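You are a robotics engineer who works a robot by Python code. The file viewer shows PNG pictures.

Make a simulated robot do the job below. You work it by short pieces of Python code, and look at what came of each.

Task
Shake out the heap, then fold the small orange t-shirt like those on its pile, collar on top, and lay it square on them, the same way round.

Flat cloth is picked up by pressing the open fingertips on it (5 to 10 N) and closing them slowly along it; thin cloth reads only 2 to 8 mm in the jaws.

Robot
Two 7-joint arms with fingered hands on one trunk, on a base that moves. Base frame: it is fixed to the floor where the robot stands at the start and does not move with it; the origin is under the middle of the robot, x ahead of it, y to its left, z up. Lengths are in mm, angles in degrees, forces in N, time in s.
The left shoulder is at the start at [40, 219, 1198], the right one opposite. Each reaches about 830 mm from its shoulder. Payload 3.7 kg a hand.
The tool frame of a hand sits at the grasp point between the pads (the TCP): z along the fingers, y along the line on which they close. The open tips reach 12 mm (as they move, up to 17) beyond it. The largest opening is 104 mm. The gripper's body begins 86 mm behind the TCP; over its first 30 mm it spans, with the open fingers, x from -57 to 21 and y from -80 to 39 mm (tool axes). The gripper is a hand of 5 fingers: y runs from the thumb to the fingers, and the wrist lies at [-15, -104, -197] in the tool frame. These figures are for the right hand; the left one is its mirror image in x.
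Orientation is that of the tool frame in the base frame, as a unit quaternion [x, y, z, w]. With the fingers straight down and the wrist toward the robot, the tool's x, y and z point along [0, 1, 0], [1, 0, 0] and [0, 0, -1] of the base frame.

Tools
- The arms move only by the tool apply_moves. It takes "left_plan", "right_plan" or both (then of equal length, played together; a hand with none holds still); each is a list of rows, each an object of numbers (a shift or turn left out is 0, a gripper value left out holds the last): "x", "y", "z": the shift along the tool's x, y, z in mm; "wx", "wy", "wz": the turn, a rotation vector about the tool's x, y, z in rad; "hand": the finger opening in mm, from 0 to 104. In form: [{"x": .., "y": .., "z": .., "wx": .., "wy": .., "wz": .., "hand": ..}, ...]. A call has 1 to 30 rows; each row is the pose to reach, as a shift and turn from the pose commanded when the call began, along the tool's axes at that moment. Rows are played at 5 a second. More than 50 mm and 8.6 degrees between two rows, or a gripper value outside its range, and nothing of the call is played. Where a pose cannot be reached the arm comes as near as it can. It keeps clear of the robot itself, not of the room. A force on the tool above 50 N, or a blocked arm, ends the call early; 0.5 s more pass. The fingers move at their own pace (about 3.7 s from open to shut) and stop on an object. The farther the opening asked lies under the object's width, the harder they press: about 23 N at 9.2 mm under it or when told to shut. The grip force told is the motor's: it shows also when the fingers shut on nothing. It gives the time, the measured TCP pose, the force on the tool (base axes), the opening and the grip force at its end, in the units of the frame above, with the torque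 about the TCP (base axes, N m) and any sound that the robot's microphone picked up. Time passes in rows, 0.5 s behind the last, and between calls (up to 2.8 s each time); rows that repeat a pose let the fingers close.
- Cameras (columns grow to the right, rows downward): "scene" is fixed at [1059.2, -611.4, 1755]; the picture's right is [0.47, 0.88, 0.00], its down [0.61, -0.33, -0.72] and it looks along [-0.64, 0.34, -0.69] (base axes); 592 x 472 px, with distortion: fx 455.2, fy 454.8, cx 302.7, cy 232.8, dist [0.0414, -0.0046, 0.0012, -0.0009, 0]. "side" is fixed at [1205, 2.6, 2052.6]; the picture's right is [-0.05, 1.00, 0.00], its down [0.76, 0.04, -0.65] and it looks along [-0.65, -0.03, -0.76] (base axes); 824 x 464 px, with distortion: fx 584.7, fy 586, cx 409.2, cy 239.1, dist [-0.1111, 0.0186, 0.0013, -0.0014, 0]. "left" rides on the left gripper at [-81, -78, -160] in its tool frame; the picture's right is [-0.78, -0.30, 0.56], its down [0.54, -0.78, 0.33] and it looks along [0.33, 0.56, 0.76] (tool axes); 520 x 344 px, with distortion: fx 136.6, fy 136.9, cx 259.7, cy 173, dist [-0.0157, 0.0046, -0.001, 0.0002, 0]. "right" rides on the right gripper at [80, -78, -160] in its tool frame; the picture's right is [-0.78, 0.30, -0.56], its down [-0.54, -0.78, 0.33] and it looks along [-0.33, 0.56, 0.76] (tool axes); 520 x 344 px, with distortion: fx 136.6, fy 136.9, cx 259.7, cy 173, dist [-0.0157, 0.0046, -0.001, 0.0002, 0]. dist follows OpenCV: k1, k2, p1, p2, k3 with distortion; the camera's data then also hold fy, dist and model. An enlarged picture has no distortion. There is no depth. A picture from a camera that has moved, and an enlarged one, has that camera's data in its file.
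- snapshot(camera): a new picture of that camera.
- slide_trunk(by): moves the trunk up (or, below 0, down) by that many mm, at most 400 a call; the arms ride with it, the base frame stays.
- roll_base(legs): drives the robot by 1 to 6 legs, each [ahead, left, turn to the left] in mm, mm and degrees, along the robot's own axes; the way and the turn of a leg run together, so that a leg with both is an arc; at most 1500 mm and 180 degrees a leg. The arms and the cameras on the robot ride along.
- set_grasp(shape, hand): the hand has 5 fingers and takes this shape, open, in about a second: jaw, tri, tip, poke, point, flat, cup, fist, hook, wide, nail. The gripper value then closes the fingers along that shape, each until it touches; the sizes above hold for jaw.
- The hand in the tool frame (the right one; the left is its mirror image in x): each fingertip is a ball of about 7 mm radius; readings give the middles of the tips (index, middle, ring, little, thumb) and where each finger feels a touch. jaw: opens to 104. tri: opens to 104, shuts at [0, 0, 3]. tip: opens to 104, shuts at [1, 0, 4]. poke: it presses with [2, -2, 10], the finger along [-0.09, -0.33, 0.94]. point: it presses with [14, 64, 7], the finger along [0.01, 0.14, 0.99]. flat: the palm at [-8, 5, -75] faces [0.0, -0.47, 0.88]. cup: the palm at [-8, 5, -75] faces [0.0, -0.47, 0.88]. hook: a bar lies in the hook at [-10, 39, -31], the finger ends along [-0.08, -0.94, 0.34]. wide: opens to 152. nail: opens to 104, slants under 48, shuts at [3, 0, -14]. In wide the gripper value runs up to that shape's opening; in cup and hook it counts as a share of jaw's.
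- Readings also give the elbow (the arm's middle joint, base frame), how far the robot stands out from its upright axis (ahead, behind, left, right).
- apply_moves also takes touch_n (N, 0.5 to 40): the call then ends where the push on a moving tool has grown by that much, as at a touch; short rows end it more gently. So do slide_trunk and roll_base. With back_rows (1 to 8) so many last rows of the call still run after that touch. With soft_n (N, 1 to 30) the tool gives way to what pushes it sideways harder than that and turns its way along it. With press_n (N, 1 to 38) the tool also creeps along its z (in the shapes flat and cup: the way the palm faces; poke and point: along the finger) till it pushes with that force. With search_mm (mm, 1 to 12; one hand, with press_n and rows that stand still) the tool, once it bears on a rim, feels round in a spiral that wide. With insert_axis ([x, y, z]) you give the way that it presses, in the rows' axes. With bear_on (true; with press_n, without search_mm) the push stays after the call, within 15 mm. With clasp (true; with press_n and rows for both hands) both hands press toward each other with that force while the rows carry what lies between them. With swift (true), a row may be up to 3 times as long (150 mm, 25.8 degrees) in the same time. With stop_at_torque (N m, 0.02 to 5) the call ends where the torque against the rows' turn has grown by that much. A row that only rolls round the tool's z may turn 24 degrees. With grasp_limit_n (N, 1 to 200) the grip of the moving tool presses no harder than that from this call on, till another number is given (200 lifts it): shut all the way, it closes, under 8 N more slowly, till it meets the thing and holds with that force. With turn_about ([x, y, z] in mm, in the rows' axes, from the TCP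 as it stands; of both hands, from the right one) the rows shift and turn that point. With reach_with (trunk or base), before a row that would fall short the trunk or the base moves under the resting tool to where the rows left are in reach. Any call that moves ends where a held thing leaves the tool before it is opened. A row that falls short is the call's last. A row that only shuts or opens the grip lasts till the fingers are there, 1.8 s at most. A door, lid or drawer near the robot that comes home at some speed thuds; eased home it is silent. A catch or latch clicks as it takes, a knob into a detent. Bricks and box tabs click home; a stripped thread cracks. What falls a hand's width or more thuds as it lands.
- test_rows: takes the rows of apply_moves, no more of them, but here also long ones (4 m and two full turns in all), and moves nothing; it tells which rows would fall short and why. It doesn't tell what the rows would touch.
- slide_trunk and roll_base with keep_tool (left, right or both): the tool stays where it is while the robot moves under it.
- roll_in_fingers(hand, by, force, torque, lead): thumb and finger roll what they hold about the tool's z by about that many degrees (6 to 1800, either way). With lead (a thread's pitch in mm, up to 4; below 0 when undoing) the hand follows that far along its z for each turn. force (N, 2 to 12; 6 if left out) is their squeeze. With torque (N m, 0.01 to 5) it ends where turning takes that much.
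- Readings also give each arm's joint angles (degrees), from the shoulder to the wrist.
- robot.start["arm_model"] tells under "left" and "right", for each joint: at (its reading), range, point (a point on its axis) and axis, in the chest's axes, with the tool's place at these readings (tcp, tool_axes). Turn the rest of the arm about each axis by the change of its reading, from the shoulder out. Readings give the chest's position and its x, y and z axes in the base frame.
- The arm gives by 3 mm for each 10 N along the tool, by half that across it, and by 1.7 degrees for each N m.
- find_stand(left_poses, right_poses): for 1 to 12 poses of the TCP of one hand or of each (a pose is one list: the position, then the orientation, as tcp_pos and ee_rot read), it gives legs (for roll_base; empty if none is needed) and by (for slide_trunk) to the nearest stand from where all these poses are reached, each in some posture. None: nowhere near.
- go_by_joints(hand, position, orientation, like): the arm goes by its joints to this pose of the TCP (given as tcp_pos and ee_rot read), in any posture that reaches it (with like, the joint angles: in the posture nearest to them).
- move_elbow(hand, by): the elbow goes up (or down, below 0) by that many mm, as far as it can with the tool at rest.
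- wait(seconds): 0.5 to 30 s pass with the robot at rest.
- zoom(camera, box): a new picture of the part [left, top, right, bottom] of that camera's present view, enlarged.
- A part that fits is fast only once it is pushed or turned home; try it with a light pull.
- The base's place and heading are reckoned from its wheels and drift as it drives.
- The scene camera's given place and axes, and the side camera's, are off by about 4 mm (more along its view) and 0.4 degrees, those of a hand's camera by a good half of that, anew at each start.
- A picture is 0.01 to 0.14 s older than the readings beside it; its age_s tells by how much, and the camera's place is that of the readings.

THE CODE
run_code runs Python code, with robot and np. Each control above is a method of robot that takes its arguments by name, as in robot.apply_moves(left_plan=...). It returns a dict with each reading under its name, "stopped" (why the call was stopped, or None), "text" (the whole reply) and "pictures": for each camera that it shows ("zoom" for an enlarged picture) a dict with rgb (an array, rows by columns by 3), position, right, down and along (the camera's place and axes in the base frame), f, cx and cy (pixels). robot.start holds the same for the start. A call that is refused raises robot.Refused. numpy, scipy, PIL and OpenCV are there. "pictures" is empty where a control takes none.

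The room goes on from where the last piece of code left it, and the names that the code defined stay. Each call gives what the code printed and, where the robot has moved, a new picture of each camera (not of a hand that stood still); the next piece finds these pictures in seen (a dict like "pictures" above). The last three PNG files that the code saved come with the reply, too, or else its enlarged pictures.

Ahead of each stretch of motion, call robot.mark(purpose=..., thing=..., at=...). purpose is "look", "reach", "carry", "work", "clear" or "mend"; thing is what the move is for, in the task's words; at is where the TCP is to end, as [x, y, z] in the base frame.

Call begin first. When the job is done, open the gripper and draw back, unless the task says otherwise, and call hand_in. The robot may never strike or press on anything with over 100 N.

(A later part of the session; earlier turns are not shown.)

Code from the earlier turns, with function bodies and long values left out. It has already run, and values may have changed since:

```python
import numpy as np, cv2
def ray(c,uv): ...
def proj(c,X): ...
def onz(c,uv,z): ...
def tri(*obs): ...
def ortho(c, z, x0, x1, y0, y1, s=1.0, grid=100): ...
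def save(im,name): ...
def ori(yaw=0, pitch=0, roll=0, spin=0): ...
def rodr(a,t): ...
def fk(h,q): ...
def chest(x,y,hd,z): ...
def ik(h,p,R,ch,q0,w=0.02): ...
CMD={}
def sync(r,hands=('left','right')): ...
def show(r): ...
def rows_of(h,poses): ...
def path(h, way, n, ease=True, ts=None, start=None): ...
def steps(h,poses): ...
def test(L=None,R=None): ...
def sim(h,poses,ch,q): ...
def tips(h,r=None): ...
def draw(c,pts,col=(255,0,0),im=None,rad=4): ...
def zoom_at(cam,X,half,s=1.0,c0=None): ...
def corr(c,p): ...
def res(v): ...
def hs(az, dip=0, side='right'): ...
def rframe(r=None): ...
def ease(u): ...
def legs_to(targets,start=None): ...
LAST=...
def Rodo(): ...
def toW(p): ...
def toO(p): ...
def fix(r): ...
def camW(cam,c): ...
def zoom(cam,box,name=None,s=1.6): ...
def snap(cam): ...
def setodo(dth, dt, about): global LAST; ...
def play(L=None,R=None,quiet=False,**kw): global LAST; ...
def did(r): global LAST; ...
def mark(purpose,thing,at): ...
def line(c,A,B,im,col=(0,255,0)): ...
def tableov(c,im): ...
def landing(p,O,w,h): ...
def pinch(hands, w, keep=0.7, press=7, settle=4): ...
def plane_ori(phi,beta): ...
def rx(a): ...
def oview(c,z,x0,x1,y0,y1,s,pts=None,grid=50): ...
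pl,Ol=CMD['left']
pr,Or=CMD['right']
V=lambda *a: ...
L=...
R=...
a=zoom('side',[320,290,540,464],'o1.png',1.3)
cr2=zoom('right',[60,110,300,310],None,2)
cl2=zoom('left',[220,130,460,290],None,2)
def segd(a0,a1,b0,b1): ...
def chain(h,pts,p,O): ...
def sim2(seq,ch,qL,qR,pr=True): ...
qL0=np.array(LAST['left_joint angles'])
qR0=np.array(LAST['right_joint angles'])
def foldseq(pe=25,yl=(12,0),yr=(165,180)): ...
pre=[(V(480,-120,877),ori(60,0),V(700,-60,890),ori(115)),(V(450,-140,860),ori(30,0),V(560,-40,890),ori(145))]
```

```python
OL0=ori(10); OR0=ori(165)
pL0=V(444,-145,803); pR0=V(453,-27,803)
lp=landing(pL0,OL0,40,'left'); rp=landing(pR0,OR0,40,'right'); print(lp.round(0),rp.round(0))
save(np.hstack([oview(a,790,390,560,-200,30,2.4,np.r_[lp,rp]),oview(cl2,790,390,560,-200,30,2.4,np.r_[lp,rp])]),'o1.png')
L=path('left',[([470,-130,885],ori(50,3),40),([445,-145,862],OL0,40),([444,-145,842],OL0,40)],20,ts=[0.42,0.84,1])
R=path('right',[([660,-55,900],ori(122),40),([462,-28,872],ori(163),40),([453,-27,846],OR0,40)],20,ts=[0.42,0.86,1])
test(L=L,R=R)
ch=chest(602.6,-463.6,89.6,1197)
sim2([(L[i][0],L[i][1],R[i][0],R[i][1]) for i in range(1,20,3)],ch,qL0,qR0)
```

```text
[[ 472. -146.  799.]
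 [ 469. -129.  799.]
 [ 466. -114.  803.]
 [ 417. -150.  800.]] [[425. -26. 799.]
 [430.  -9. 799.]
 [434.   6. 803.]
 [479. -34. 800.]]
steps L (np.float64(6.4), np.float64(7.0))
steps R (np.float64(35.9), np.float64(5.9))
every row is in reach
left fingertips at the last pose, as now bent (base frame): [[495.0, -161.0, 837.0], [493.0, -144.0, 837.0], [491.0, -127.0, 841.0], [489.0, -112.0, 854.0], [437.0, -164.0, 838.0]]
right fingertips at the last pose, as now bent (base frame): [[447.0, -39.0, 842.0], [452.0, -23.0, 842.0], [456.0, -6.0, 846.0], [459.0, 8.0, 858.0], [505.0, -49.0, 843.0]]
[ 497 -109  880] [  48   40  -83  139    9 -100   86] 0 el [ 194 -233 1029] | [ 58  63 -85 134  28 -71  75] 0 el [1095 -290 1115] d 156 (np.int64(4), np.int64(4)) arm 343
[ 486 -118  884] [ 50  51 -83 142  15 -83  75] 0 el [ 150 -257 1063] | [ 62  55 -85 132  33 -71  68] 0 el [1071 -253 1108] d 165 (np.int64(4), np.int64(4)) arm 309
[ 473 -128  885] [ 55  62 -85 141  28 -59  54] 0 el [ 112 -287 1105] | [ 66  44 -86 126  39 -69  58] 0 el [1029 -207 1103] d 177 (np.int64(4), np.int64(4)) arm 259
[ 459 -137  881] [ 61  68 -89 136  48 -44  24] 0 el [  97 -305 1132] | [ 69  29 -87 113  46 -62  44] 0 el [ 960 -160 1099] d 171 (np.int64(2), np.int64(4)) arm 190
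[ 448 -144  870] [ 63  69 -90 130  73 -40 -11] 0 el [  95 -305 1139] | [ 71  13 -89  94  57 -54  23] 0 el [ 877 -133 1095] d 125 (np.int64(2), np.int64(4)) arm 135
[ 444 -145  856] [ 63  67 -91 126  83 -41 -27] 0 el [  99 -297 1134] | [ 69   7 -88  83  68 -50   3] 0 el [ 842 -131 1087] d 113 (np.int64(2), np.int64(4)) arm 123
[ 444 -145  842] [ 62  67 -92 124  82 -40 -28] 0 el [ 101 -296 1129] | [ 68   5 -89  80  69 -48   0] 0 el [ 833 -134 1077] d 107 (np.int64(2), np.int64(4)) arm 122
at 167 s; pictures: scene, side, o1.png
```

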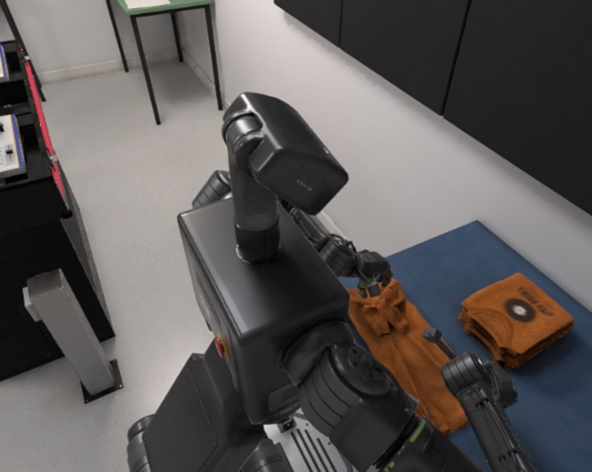

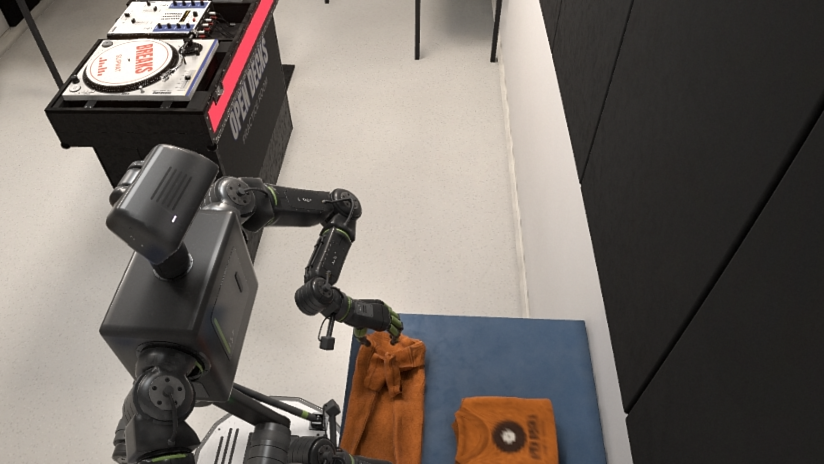

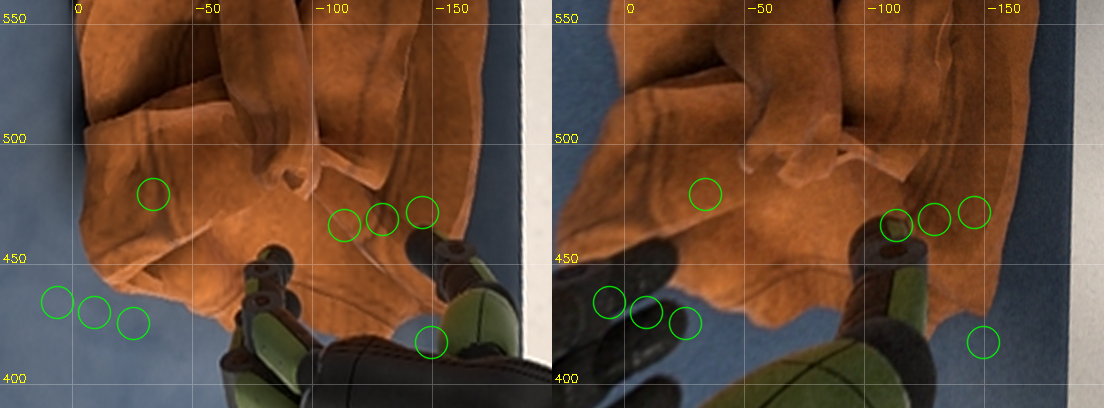

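```python
OL0=ori(4)
mark('reach','small orange t-shirt (both shoulders)',[444,-143,800])
L=path('left',[([470,-130,885],ori(48,3),40),([445,-143,864],OL0,40),([444,-143,845],OL0,40)],20,ts=[0.42,0.86,1])
R=path('right',[([660,-55,900],ori(122),40),([462,-28,872],ori(163),40),([453,-27,848],OR0,40)],20,ts=[0.42,0.86,1])
print(steps('left',L),steps('right',R))
r=play(L=L,R=R)
cl2=zoom('left',[190,120,370,250],None,1.8); cr2=zoom('right',[150,120,330,250],None,1.8)
pL0=V(444,-143,792); pR0=V(453,-27,792)
lp=landing(pL0,OL0,40,'left'); rp=landing(pR0,OR0,40,'right')
save(draw(cl2,np.r_[lp,rp],(0,255,0),rad=8),'o1.png'); save(draw(cr2,np.r_[lp,rp],(0,255,0),rad=8),'o2.png')
b=zoom('scene',[310,220,550,440],'o3.png',1.6)
```

```text
(np.float64(5.7), np.float64(7.3)) (np.float64(35.9), np.float64(5.9))
t 172.0 stopped None base [602.6, -463.6, 89.6] chest z 1197.0 out [500.0, 320.0, 570.0, 290.0]
  left [443.5, -144.0, 844.4] F [-0.1, -0.6, -0.1] w 40.3 g 0.0 q [69.7, 65.8, -100.1, 124.4, 86.8, -38.8, -34.9] elb [101.0, -277.0, 1143.0]
  right [451.7, -27.4, 847.9] F [0.3, 0.2, 0.0] w 40.6 g 0.0 q [69.4, 6.4, -91.6, 82.6, 68.6, -46.5, 2.9] elb [838.0, -125.0, 1086.0]
   ["left joints allow a turn about the tool's z of: [90.0, -110.0]", "right joints allow a turn about the tool's z of: [90.0, -70.0]"]
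at 172 s; pictures: scene, right, left, side, o1.png, o2.png, o3.png
```

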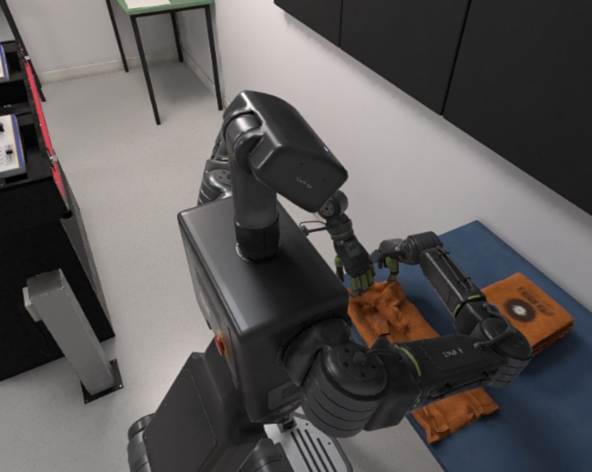

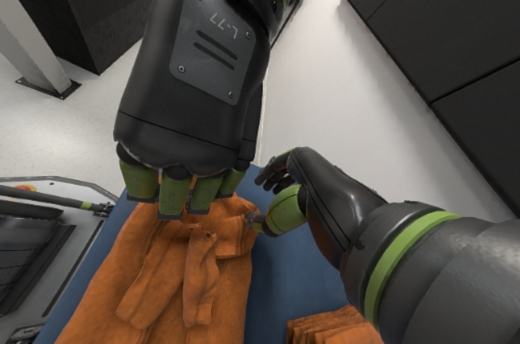

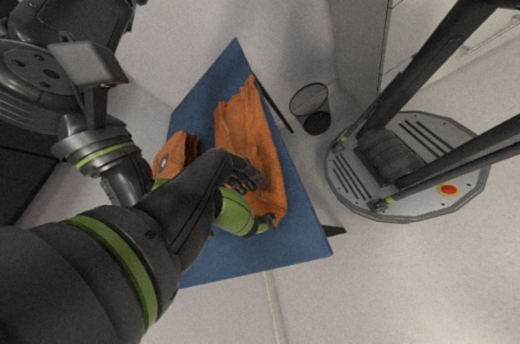

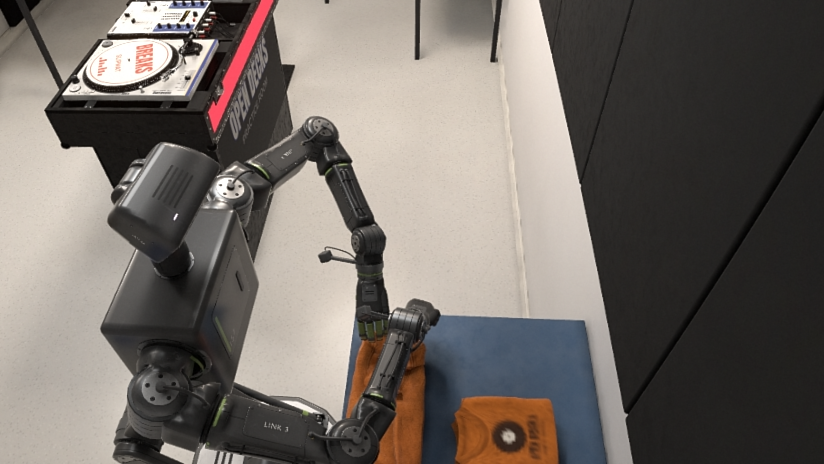

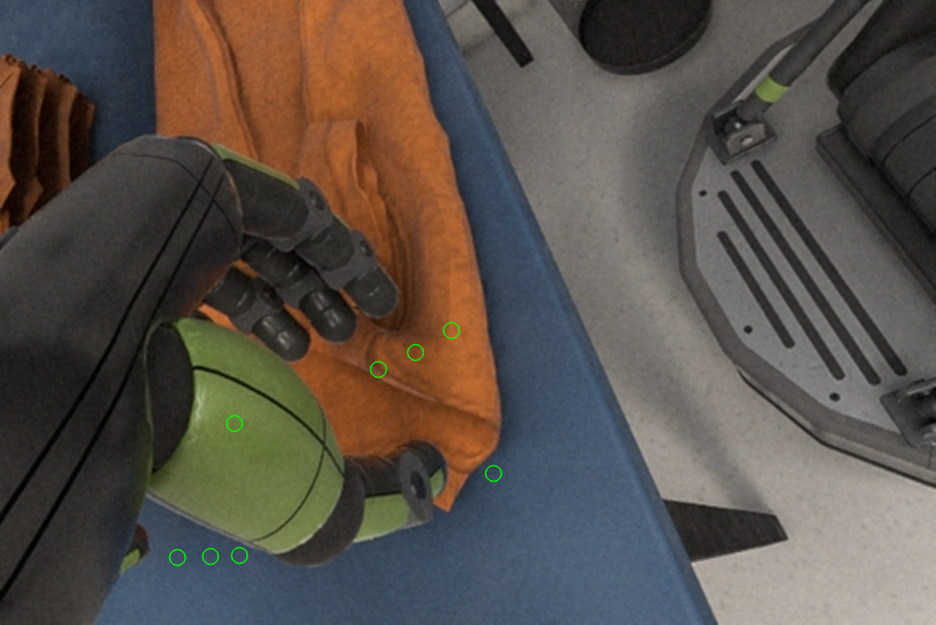

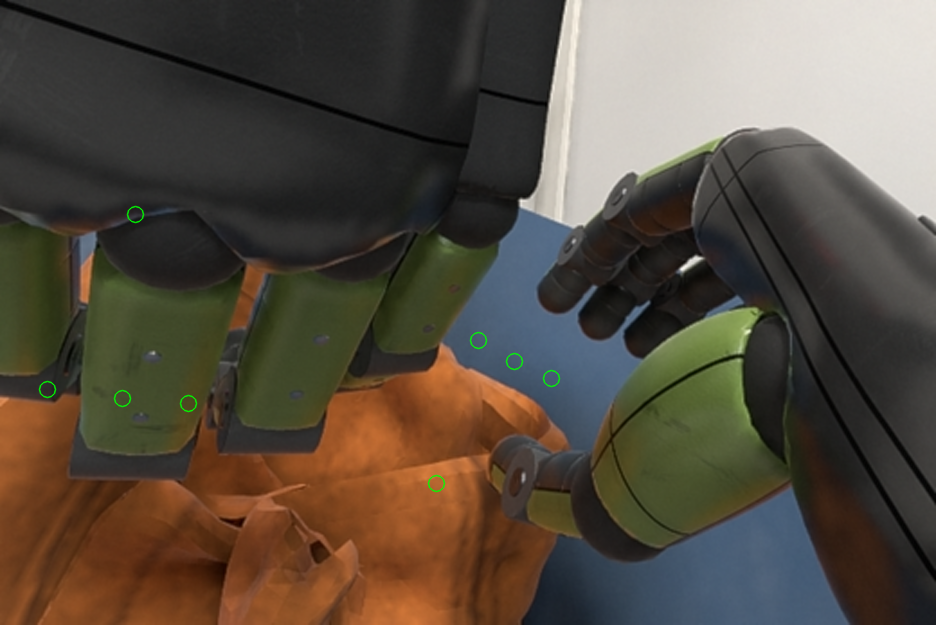

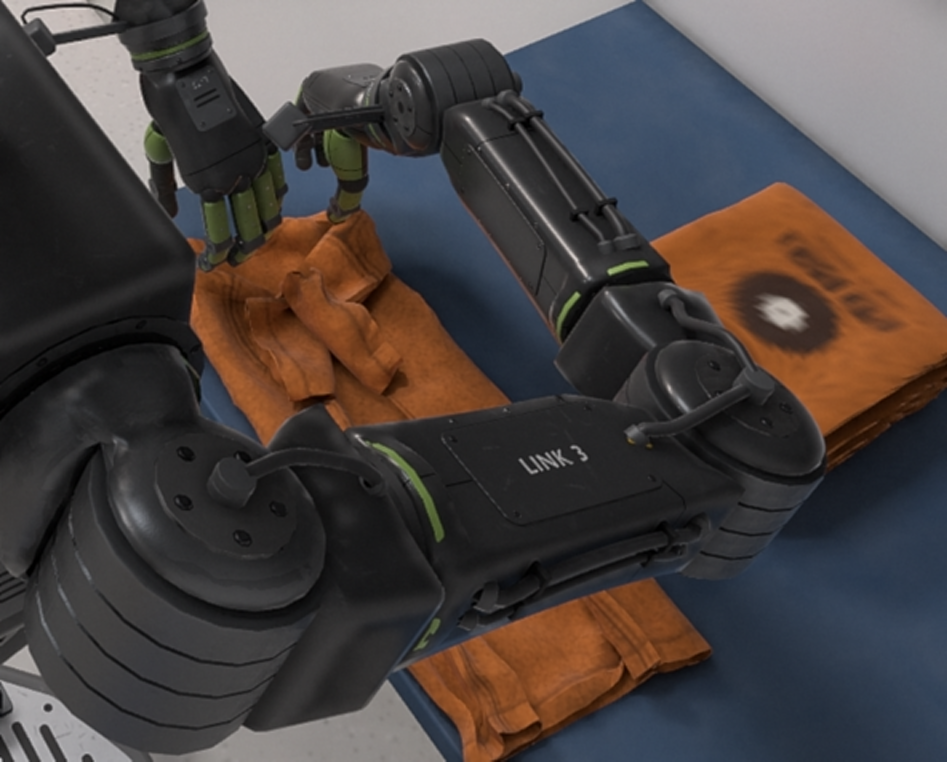

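```python
L=path('left',[([442.5,-142,800],OL0,40)],5); R=path('right',[([453,-28,801],OR0,40)],5)
r=play(L=L,R=R,quiet=True); print(r['left_force'],r['right_force'])
r=pinch(['left','right'],40,keep={'left':0.7,'right':-0.7},press=7,settle=4)
cl2=zoom('left',[200,140,350,250],'o1.png',1.6); cr2=zoom('right',[170,140,320,270],'o2.png',1.6)
b=zoom('scene',[330,255,450,345],'o3.png',1.7)
print(tips('left').round(0),tips('right').round(0))
```

```text
[0.0, -0.6, 0.3] [0.0, 0.1, 0.1]
   right off plan by 8.9
t 177.5 stopped None base [602.5, -463.5, 89.6] chest z 1197.5 out [500.0, 320.0, 560.0, 300.0]
  left [456.3, -140.5, 794.6] F [0.7, 1.3, 7.1] w 0.0 g 23.0 q [63.4, 60.4, -101.6, 117.9, 82.0, -33.1, -35.2] elb [116.0, -262.0, 1117.0]
  right [463.7, -32.2, 792.2] F [1.1, -0.9, 6.3] w 0.0 g 23.3 q [64.3, 6.9, -94.7, 78.7, 66.5, -40.8, -0.3] elb [841.0, -135.0, 1059.0]
   ["left joints allow a turn about the tool's z of: [90.0, -120.0]", "right joints allow a turn about the tool's z of: [90.0, -60.0]"]
left [[-7.0, 2.4, 4.5], [10.4, 4.0, 4.5], [27.3, 0.0, 0.5], [42.9, 1.9, -11.9], [0.5, -9.7, 3.3]] [0.1, 0.0, 0.05]
right [[5.7, 4.2, 3.8], [-11.6, 3.2, 4.0], [-28.2, 0.5, 1.3], [-43.2, 1.1, -12.1], [-0.6, -9.3, 2.9]] [-0.03, -0.07, 0.0]
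[[ 459. -147.  790.]
 [ 460. -130.  790.]
 [ 454. -113.  794.]
 [ 455.  -98.  807.]
 [ 447. -141.  791.]] [[458. -37. 788.]
 [464. -20. 788.]
 [470.  -5. 791.]
 [474.  10. 804.]
 [473. -34. 789.]]
at 178 s; pictures: scene, right, left, side, o1.png, o2.png, o3.png
```

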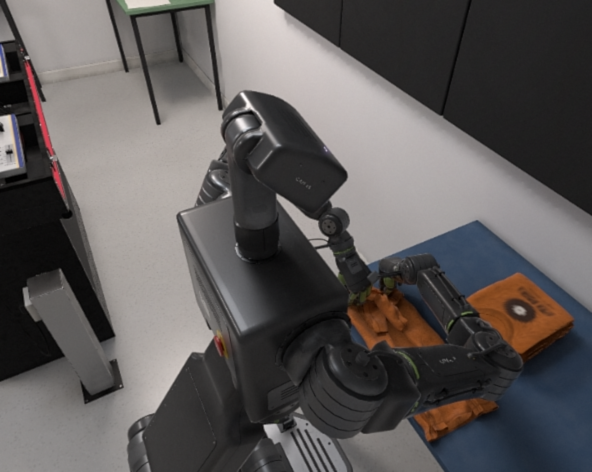

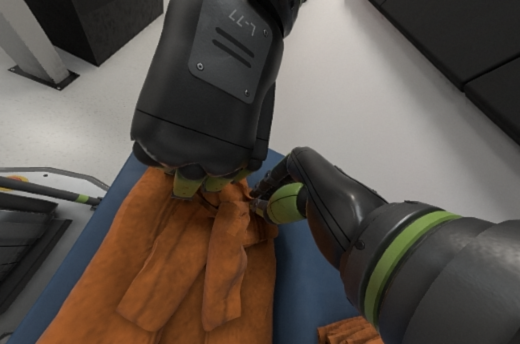

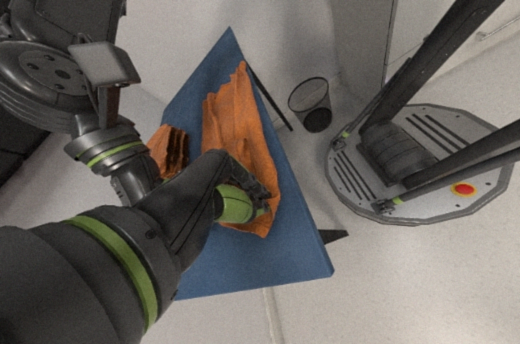

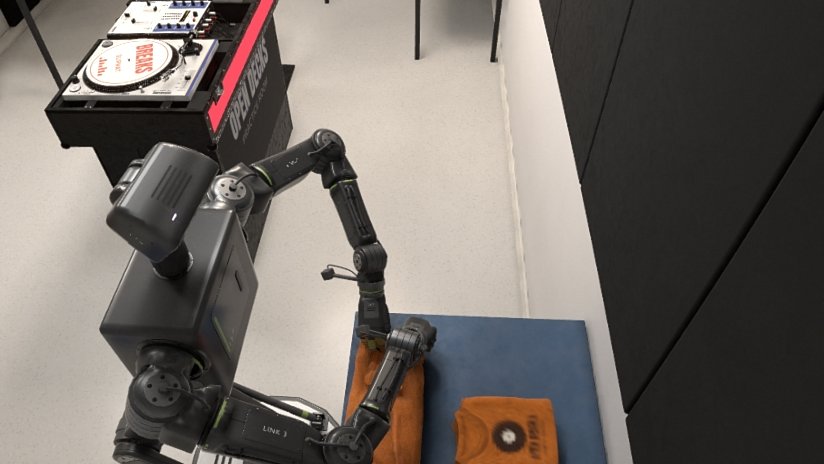

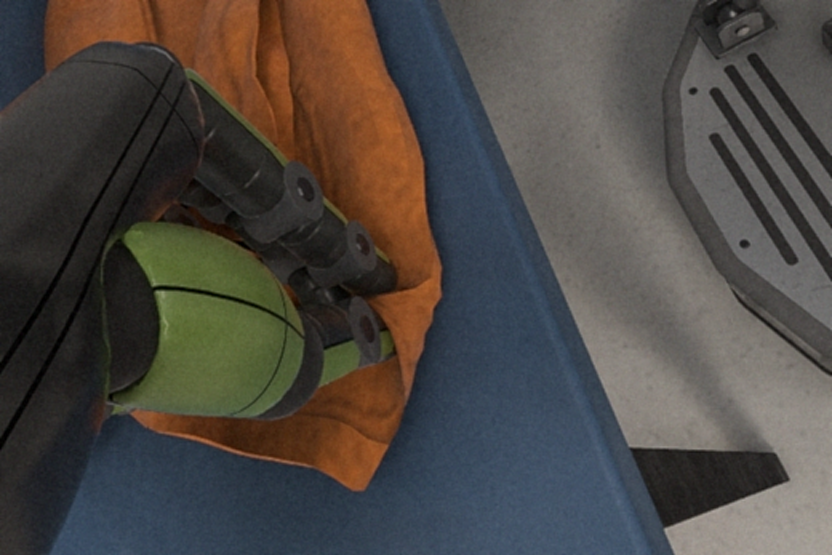

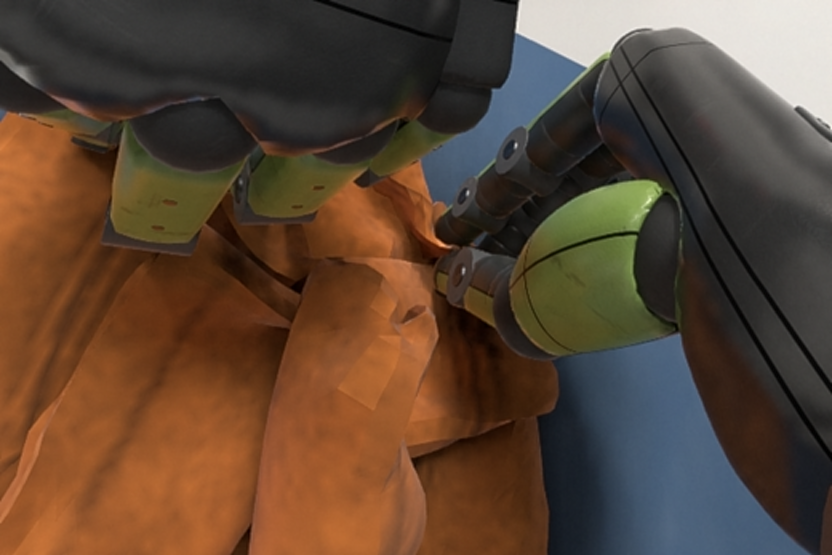

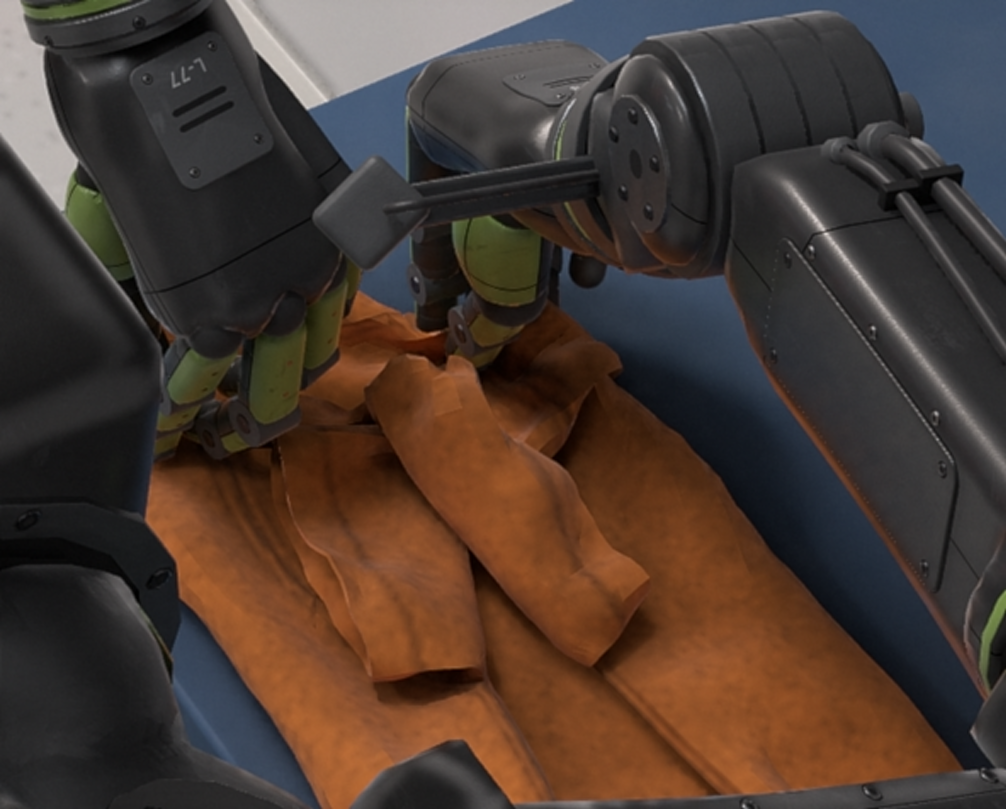

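```python
pl,Ol=CMD['left']; pr,Or=CMD['right']
mark('work','small orange t-shirt (fold collar half onto hem half)',[830,-145,820])
L=path('left',[(pl+V(4,0,16),Ol,0),(pl+V(28,0,50),Ol,0)],6); R=path('right',[(pr+V(4,0,16),Or,0),(pr+V(28,0,52),Or,0)],6)
r=play(L=L,R=R)
cl2=zoom('left',[200,140,350,270],'o1.png',1.6); cr2=zoom('right',[150,140,320,290],'o2.png',1.6)
b=zoom('scene',[330,255,450,345],'o3.png',1.7)
```

```text
t 179.1 stopped None base [602.6, -463.6, 89.6] chest z 1197.7 out [500.0, 320.0, 550.0, 330.0]
  left [483.0, -142.2, 841.2] F [-0.5, -0.3, -0.3] w 0.0 g 23.4 q [67.7, 58.8, -98.4, 124.2, 78.5, -39.5, -23.9] elb [122.0, -249.0, 1127.0]
  right [492.5, -32.1, 841.5] F [0.2, 0.1, -0.2] w 0.0 g 23.0 q [68.6, 13.6, -92.0, 89.1, 67.9, -45.7, 2.4] elb [877.0, -130.0, 1083.0]
   ["left joints allow a turn about the tool's z of: [90.0, -110.0]", "right joints allow a turn about the tool's z of: [90.0, -90.0]"]
at 180 s; pictures: scene, right, left, side, o1.png, o2.png, o3.png
```

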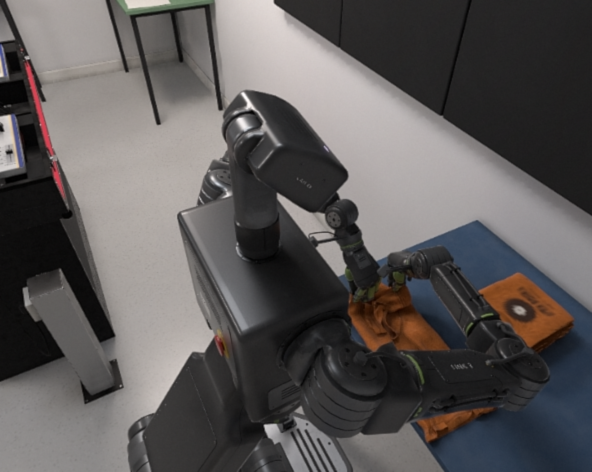

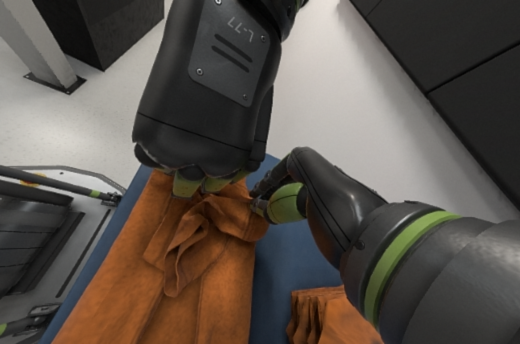

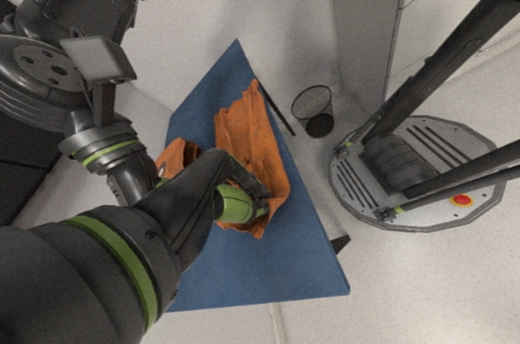

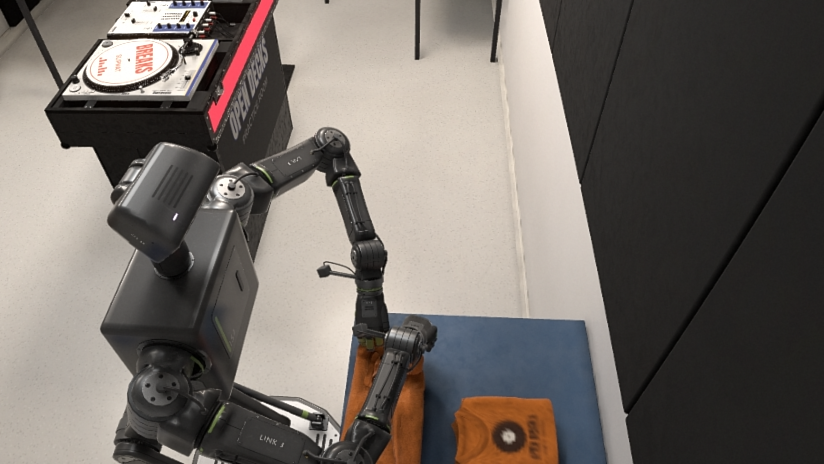

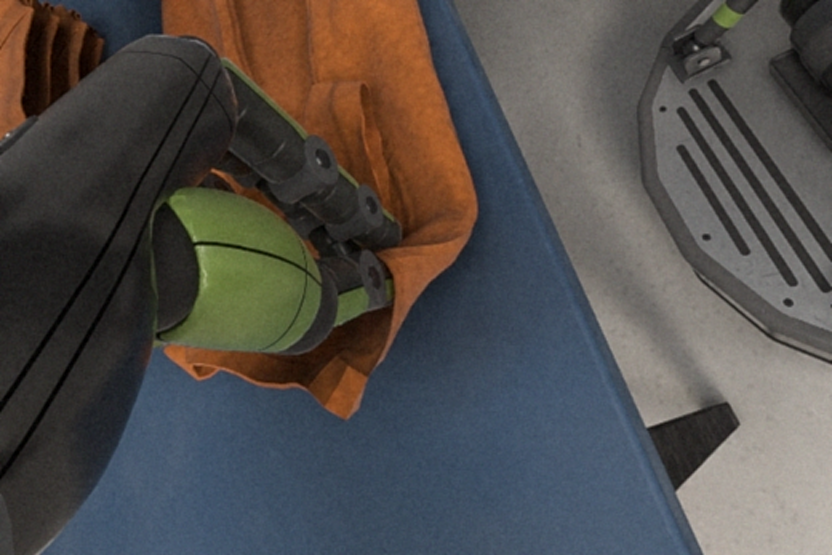

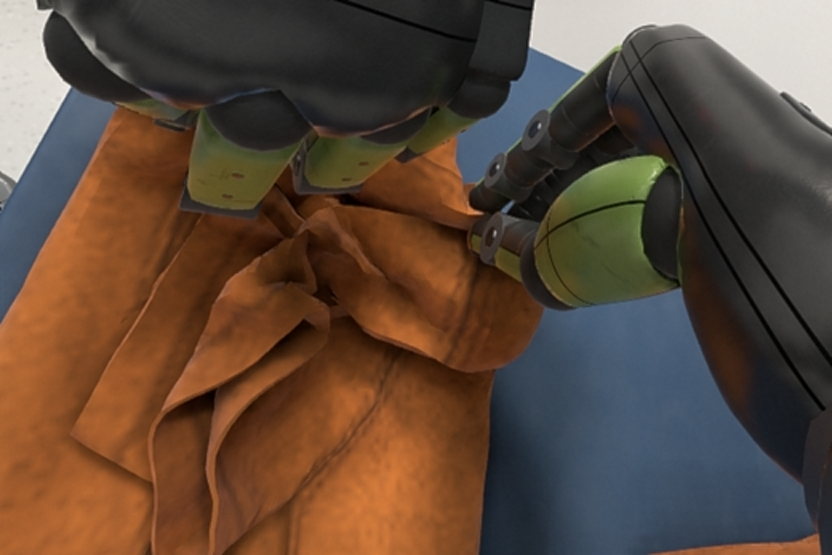

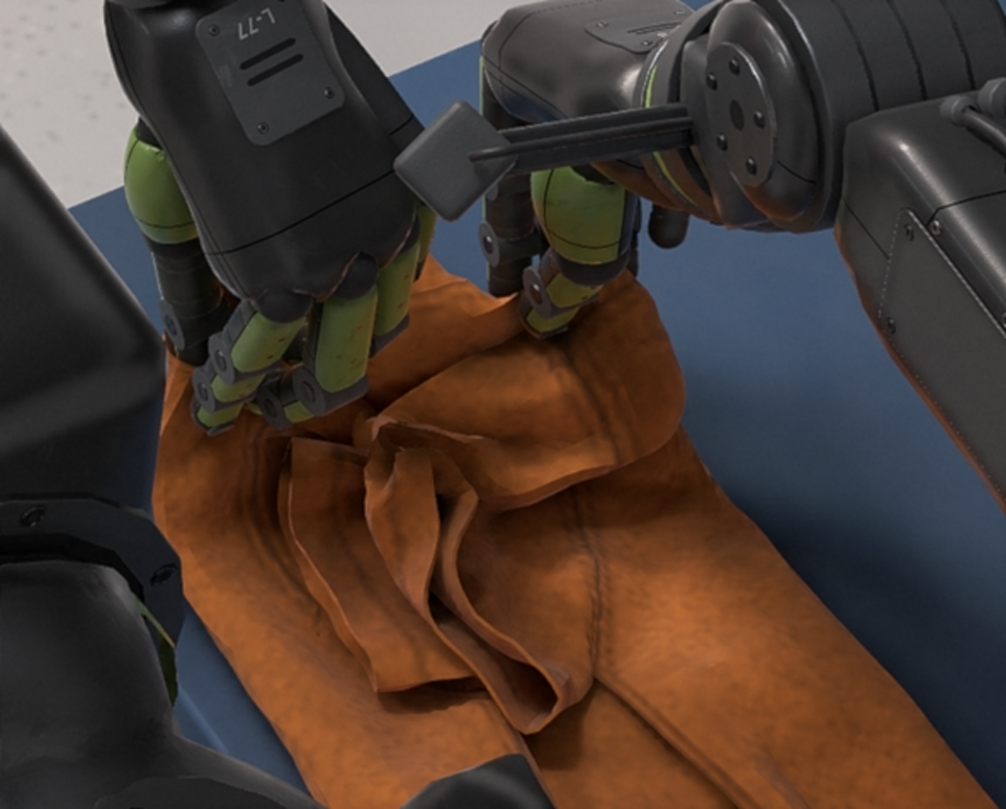

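```python
sync(LAST)
pl,Ol=CMD['left']; pr,Or=CMD['right']
cl2=zoom('left',[245,180,295,245],'o1.png',2.2); cr2=zoom('right',[225,180,285,235],'o2.png',2)
def foldway(xLe=832,xRe=826,pL=-22,pR=25):
    wl=[];wr=[]
    for s,h,t in [(0.27,898,.28),(0.5,925,.52),(0.7,906,.72),(0.87,866,.89),(1,828,1)]:
        wl.append((V(pl[0]+(xLe-pl[0])*s,pl[1]-6*t,h),ori(4+6*t,pL*t),0))
        wr.append((V(pr[0]+(xRe-pr[0])*s,pr[1]-3*t,h),ori(165+13*t,pR*t),0))
    return wl,wr
wl,wr=foldway()
ts=[.28,.5,.68,.85,1]
L=path('left',wl,20,ts=ts); R=path('right',wr,20,ts=ts)
test(L=L,R=R)
sim2([(L[i][0],L[i][1],R[i][0],R[i][1]) for i in range(1,20,3)],ch,np.array(LAST['left_joint angles']),np.array(LAST['right_joint angles']))
```

```text
steps L (np.float64(26.0), np.float64(1.6))
steps R (np.float64(24.9), np.float64(2.0))
every row is in reach
left fingertips at the last pose, as now bent (base frame): [[856.0, -174.0, 825.0], [854.0, -158.0, 824.0], [849.0, -141.0, 829.0], [853.0, -124.0, 840.0], [843.0, -169.0, 829.0]]
right fingertips at the last pose, as now bent (base frame): [[844.0, -61.0, 827.0], [846.0, -43.0, 826.0], [851.0, -27.0, 828.0], [855.0, -12.0, 840.0], [857.0, -56.0, 822.0]]
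[ 503 -143  856] [ 70  55 -97 124  78 -43 -19] 0 el [ 137 -238 1128] | [ 69  17 -91  91  72 -45  -2] 0 el [ 897 -139 1089] d 104 (np.int64(2), np.int64(4)) arm 113
[ 549 -143  884] [ 74  45 -95 125  73 -51  -4] 0 el [ 174 -196 1130] | [ 70  27 -88  98  77 -44  -9] 0 el [ 948 -153 1100] d 104 (np.int64(2), np.int64(4)) arm 112
[ 611 -144  913] [ 78  30 -93 122  72 -59  10] 0 el [ 242 -146 1141] | [ 69  39 -83 104  89 -44 -23] 0 el [1006 -186 1107] d 106 (np.int64(2), np.int64(4)) arm 111
[ 682 -146  922] [ 81  14 -93 111  73 -65  17] 0 el [ 331 -116 1149] | [ 62  50 -75 104 105 -46 -45] 0 el [1053 -233 1101] d 107 (np.int64(2), np.int64(4)) arm 110
[ 751 -147  893] [ 79  -2 -95  95  73 -67  19] 0 el [ 417 -115 1137] | [ 52  56 -67  97 121 -51 -70] 0 el [1076 -274 1086] d 109 (np.int64(2), np.int64(4)) arm 110
[ 802 -148  854] [ 75 -14 -98  79  72 -67  15] 0 el [ 480 -133 1117] | [ 44  57 -63  86 130 -58 -88] 0 el [1079 -292 1070] d 110 (np.int64(2), np.int64(2)) arm 110
[ 832 -148  828] [  72  -21 -100   66   73  -66   12] 0 el [ 519 -153 1104] | [ 41  56 -61  78 134 -64 -97] 0 el [1075 -295 1059] d 110 (np.int64(2), np.int64(2)) arm 110
at 180 s; pictures: scene, side, o1.png, o2.png
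```

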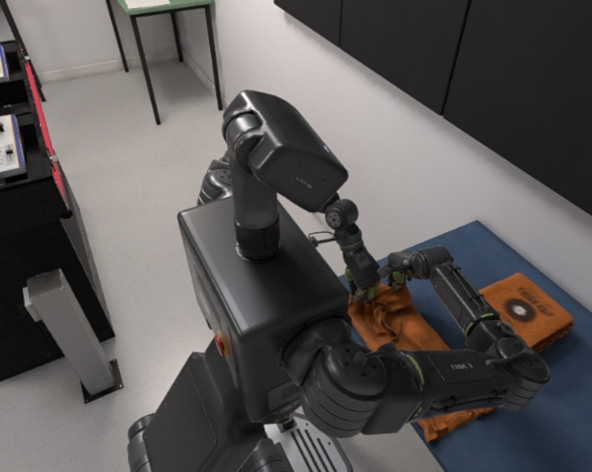

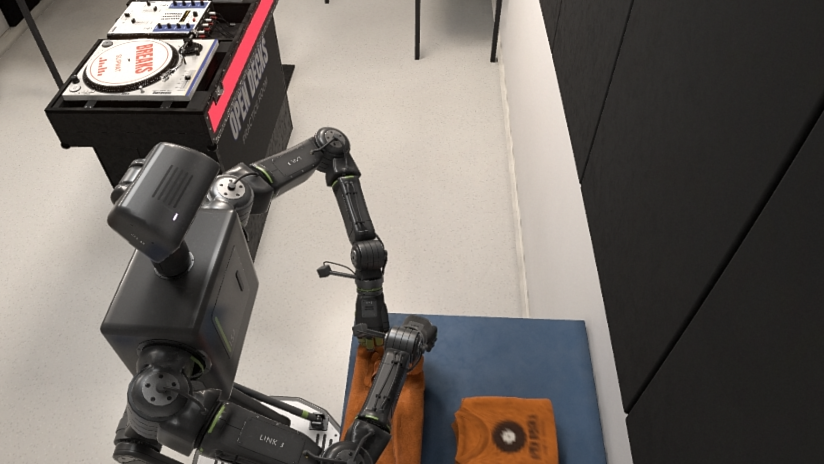

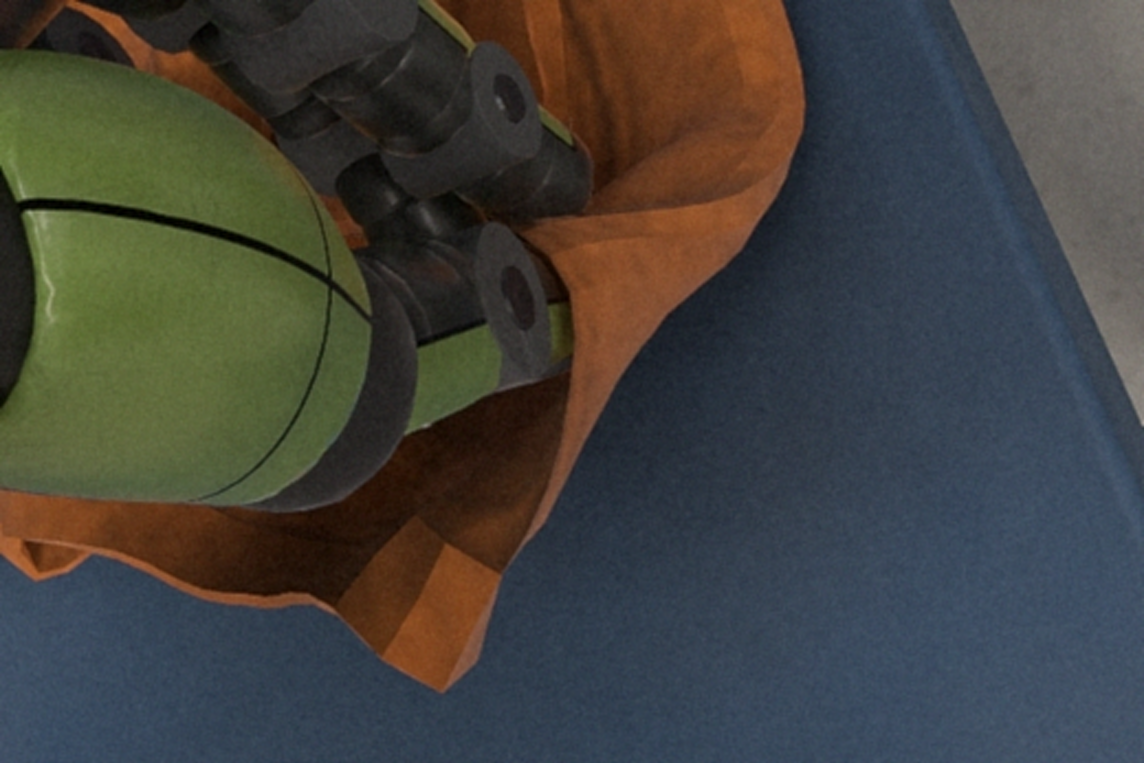

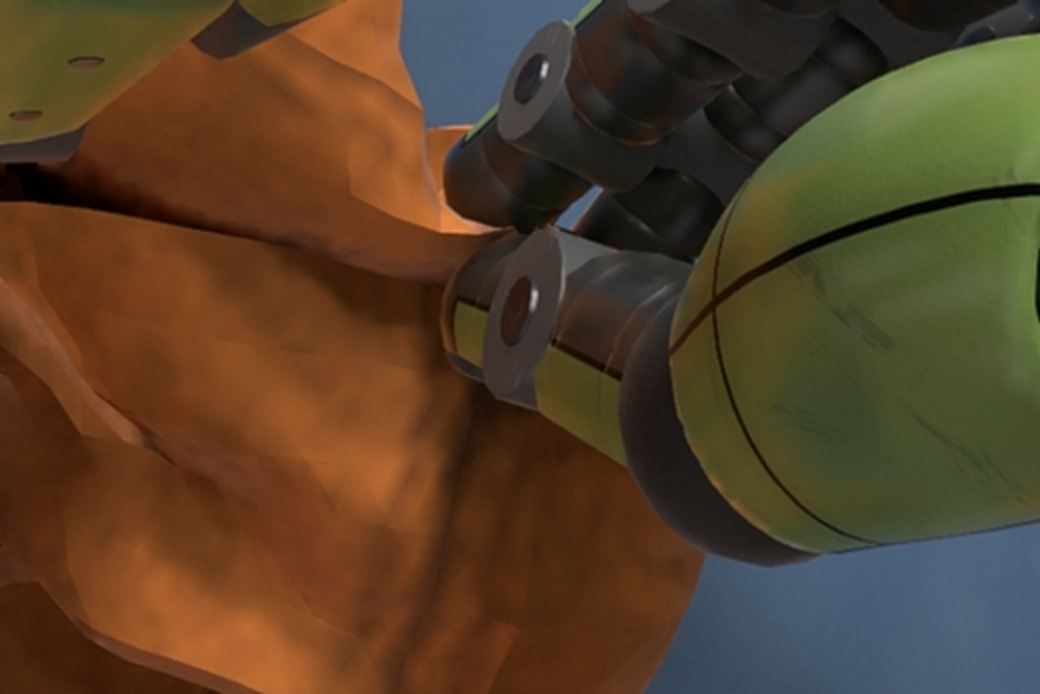

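```python
r=play(L=L,R=R)
cl2=zoom('left',[180,120,370,290],'o1.png',1.6); cr2=zoom('right',[130,120,320,290],'o2.png',1.6)
b=zoom('scene',[360,290,540,450],'o3.png',1.7)
```

```text
t 185.2 stopped None base [602.6, -463.6, 89.6] chest z 1197.8 out [490.0, 320.0, 280.0, 550.0]
  left [832.1, -146.7, 829.4] F [-0.2, -0.6, 0.1] w 0.0 g 22.8 q [64.8, -19.8, -92.3, 69.2, 62.5, -72.2, 11.1] elb [509.0, -155.0, 1073.0]
  right [826.7, -34.8, 827.9] F [-0.7, 0.3, 0.4] w 0.0 g 23.3 q [43.4, 58.3, -65.7, 81.1, 136.8, -60.9, -98.3] elb [1081.0, -291.0, 1072.0]
   ["left joints allow a turn about the tool's z of: [20.0, -20.0]", "right joints allow a turn about the tool's z of: [50.0, -110.0]"]
at 186 s; pictures: scene, right, left, side, o1.png, o2.png, o3.png
```

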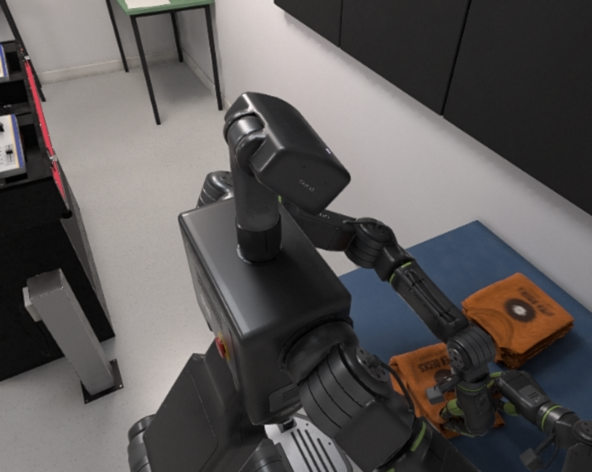

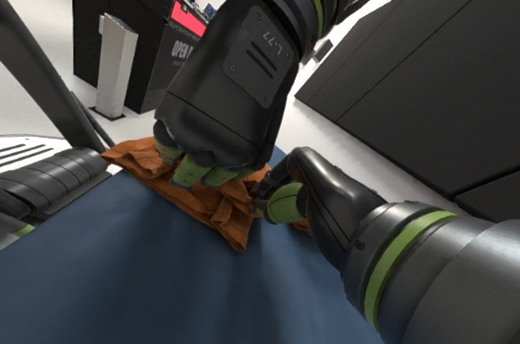

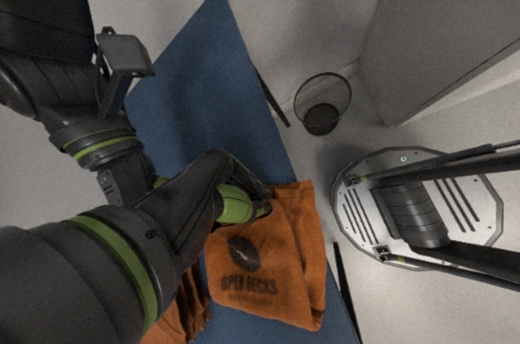

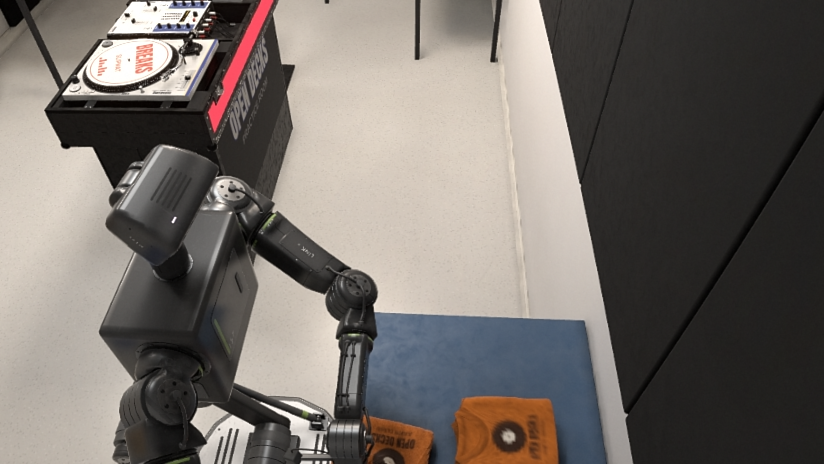

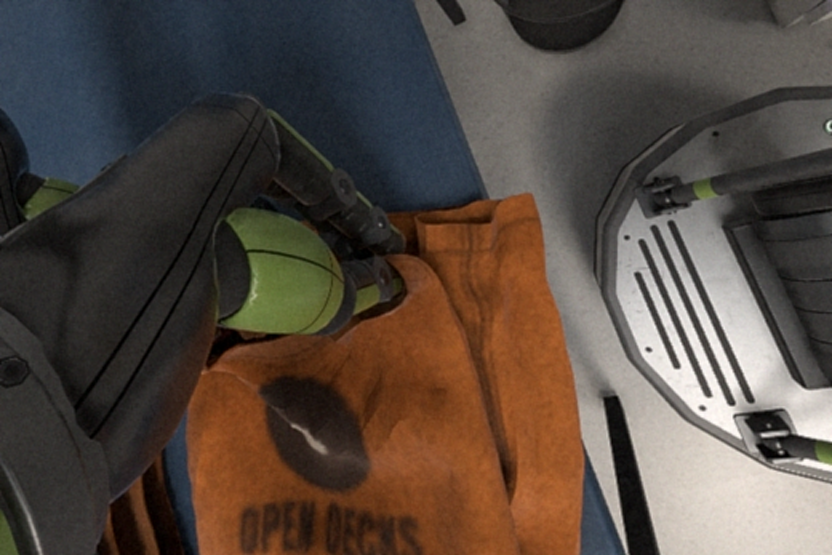

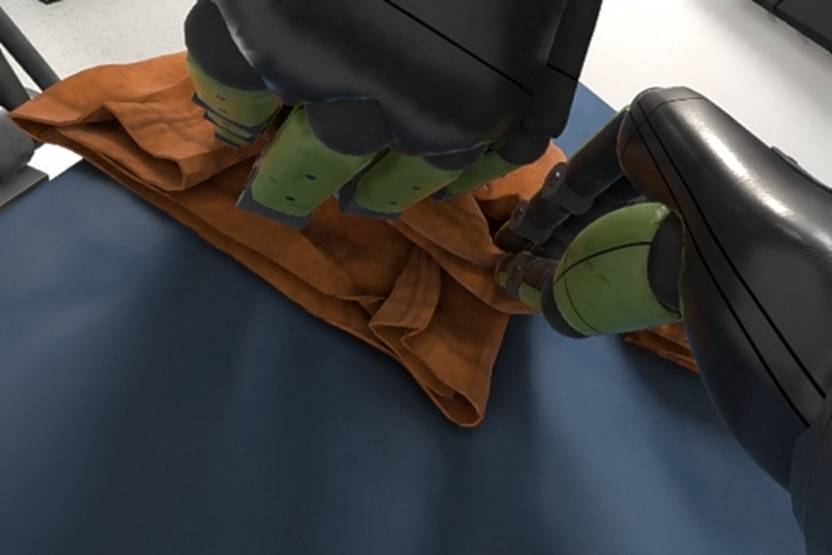

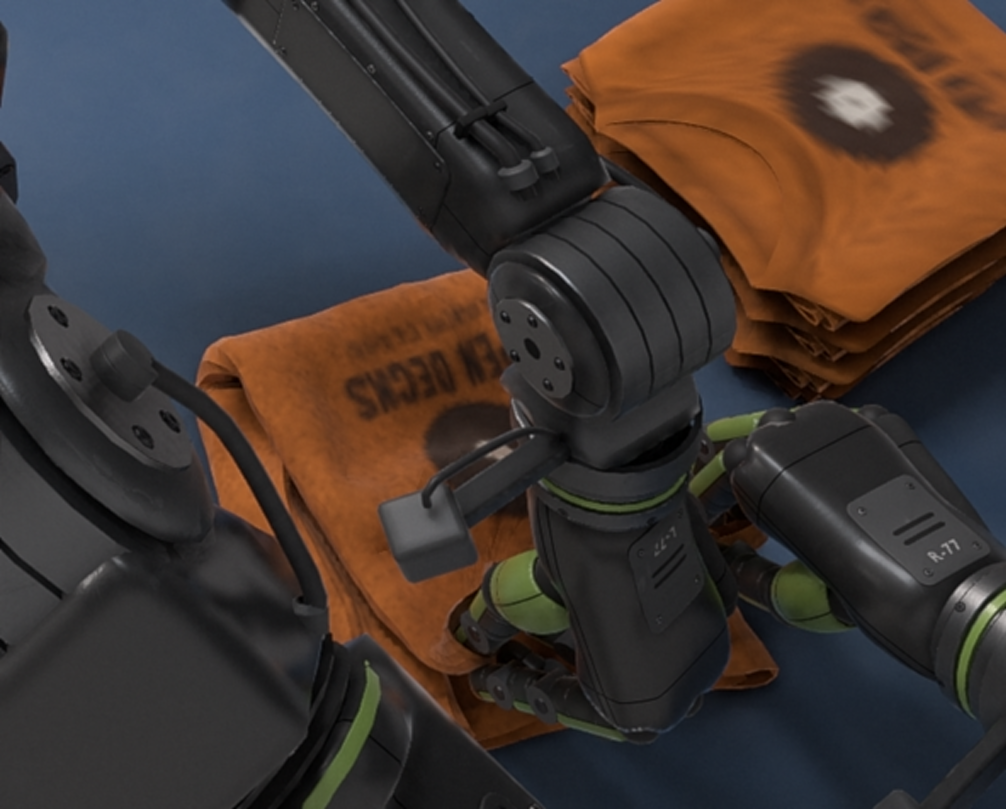

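```python
clf=zoom('left',[170,140,370,344],None,2); a=zoom('side',[340,390,480,464],None,1.3)
save(np.hstack([oview(clf,790,600,920,-260,60,1.8),oview(b,790,600,920,-260,60,1.8)]),'o1.png')
save(np.hstack([oview(cr2,784,760,940,-260,60,1.8),oview(a,805,600,780,-260,60,1.8)]),'o2.png')
c=zoom('left',[200,180,350,340],'o3.png',2.4)
```

```text
at 189 s; pictures: o1.png, o2.png, o3.png
```

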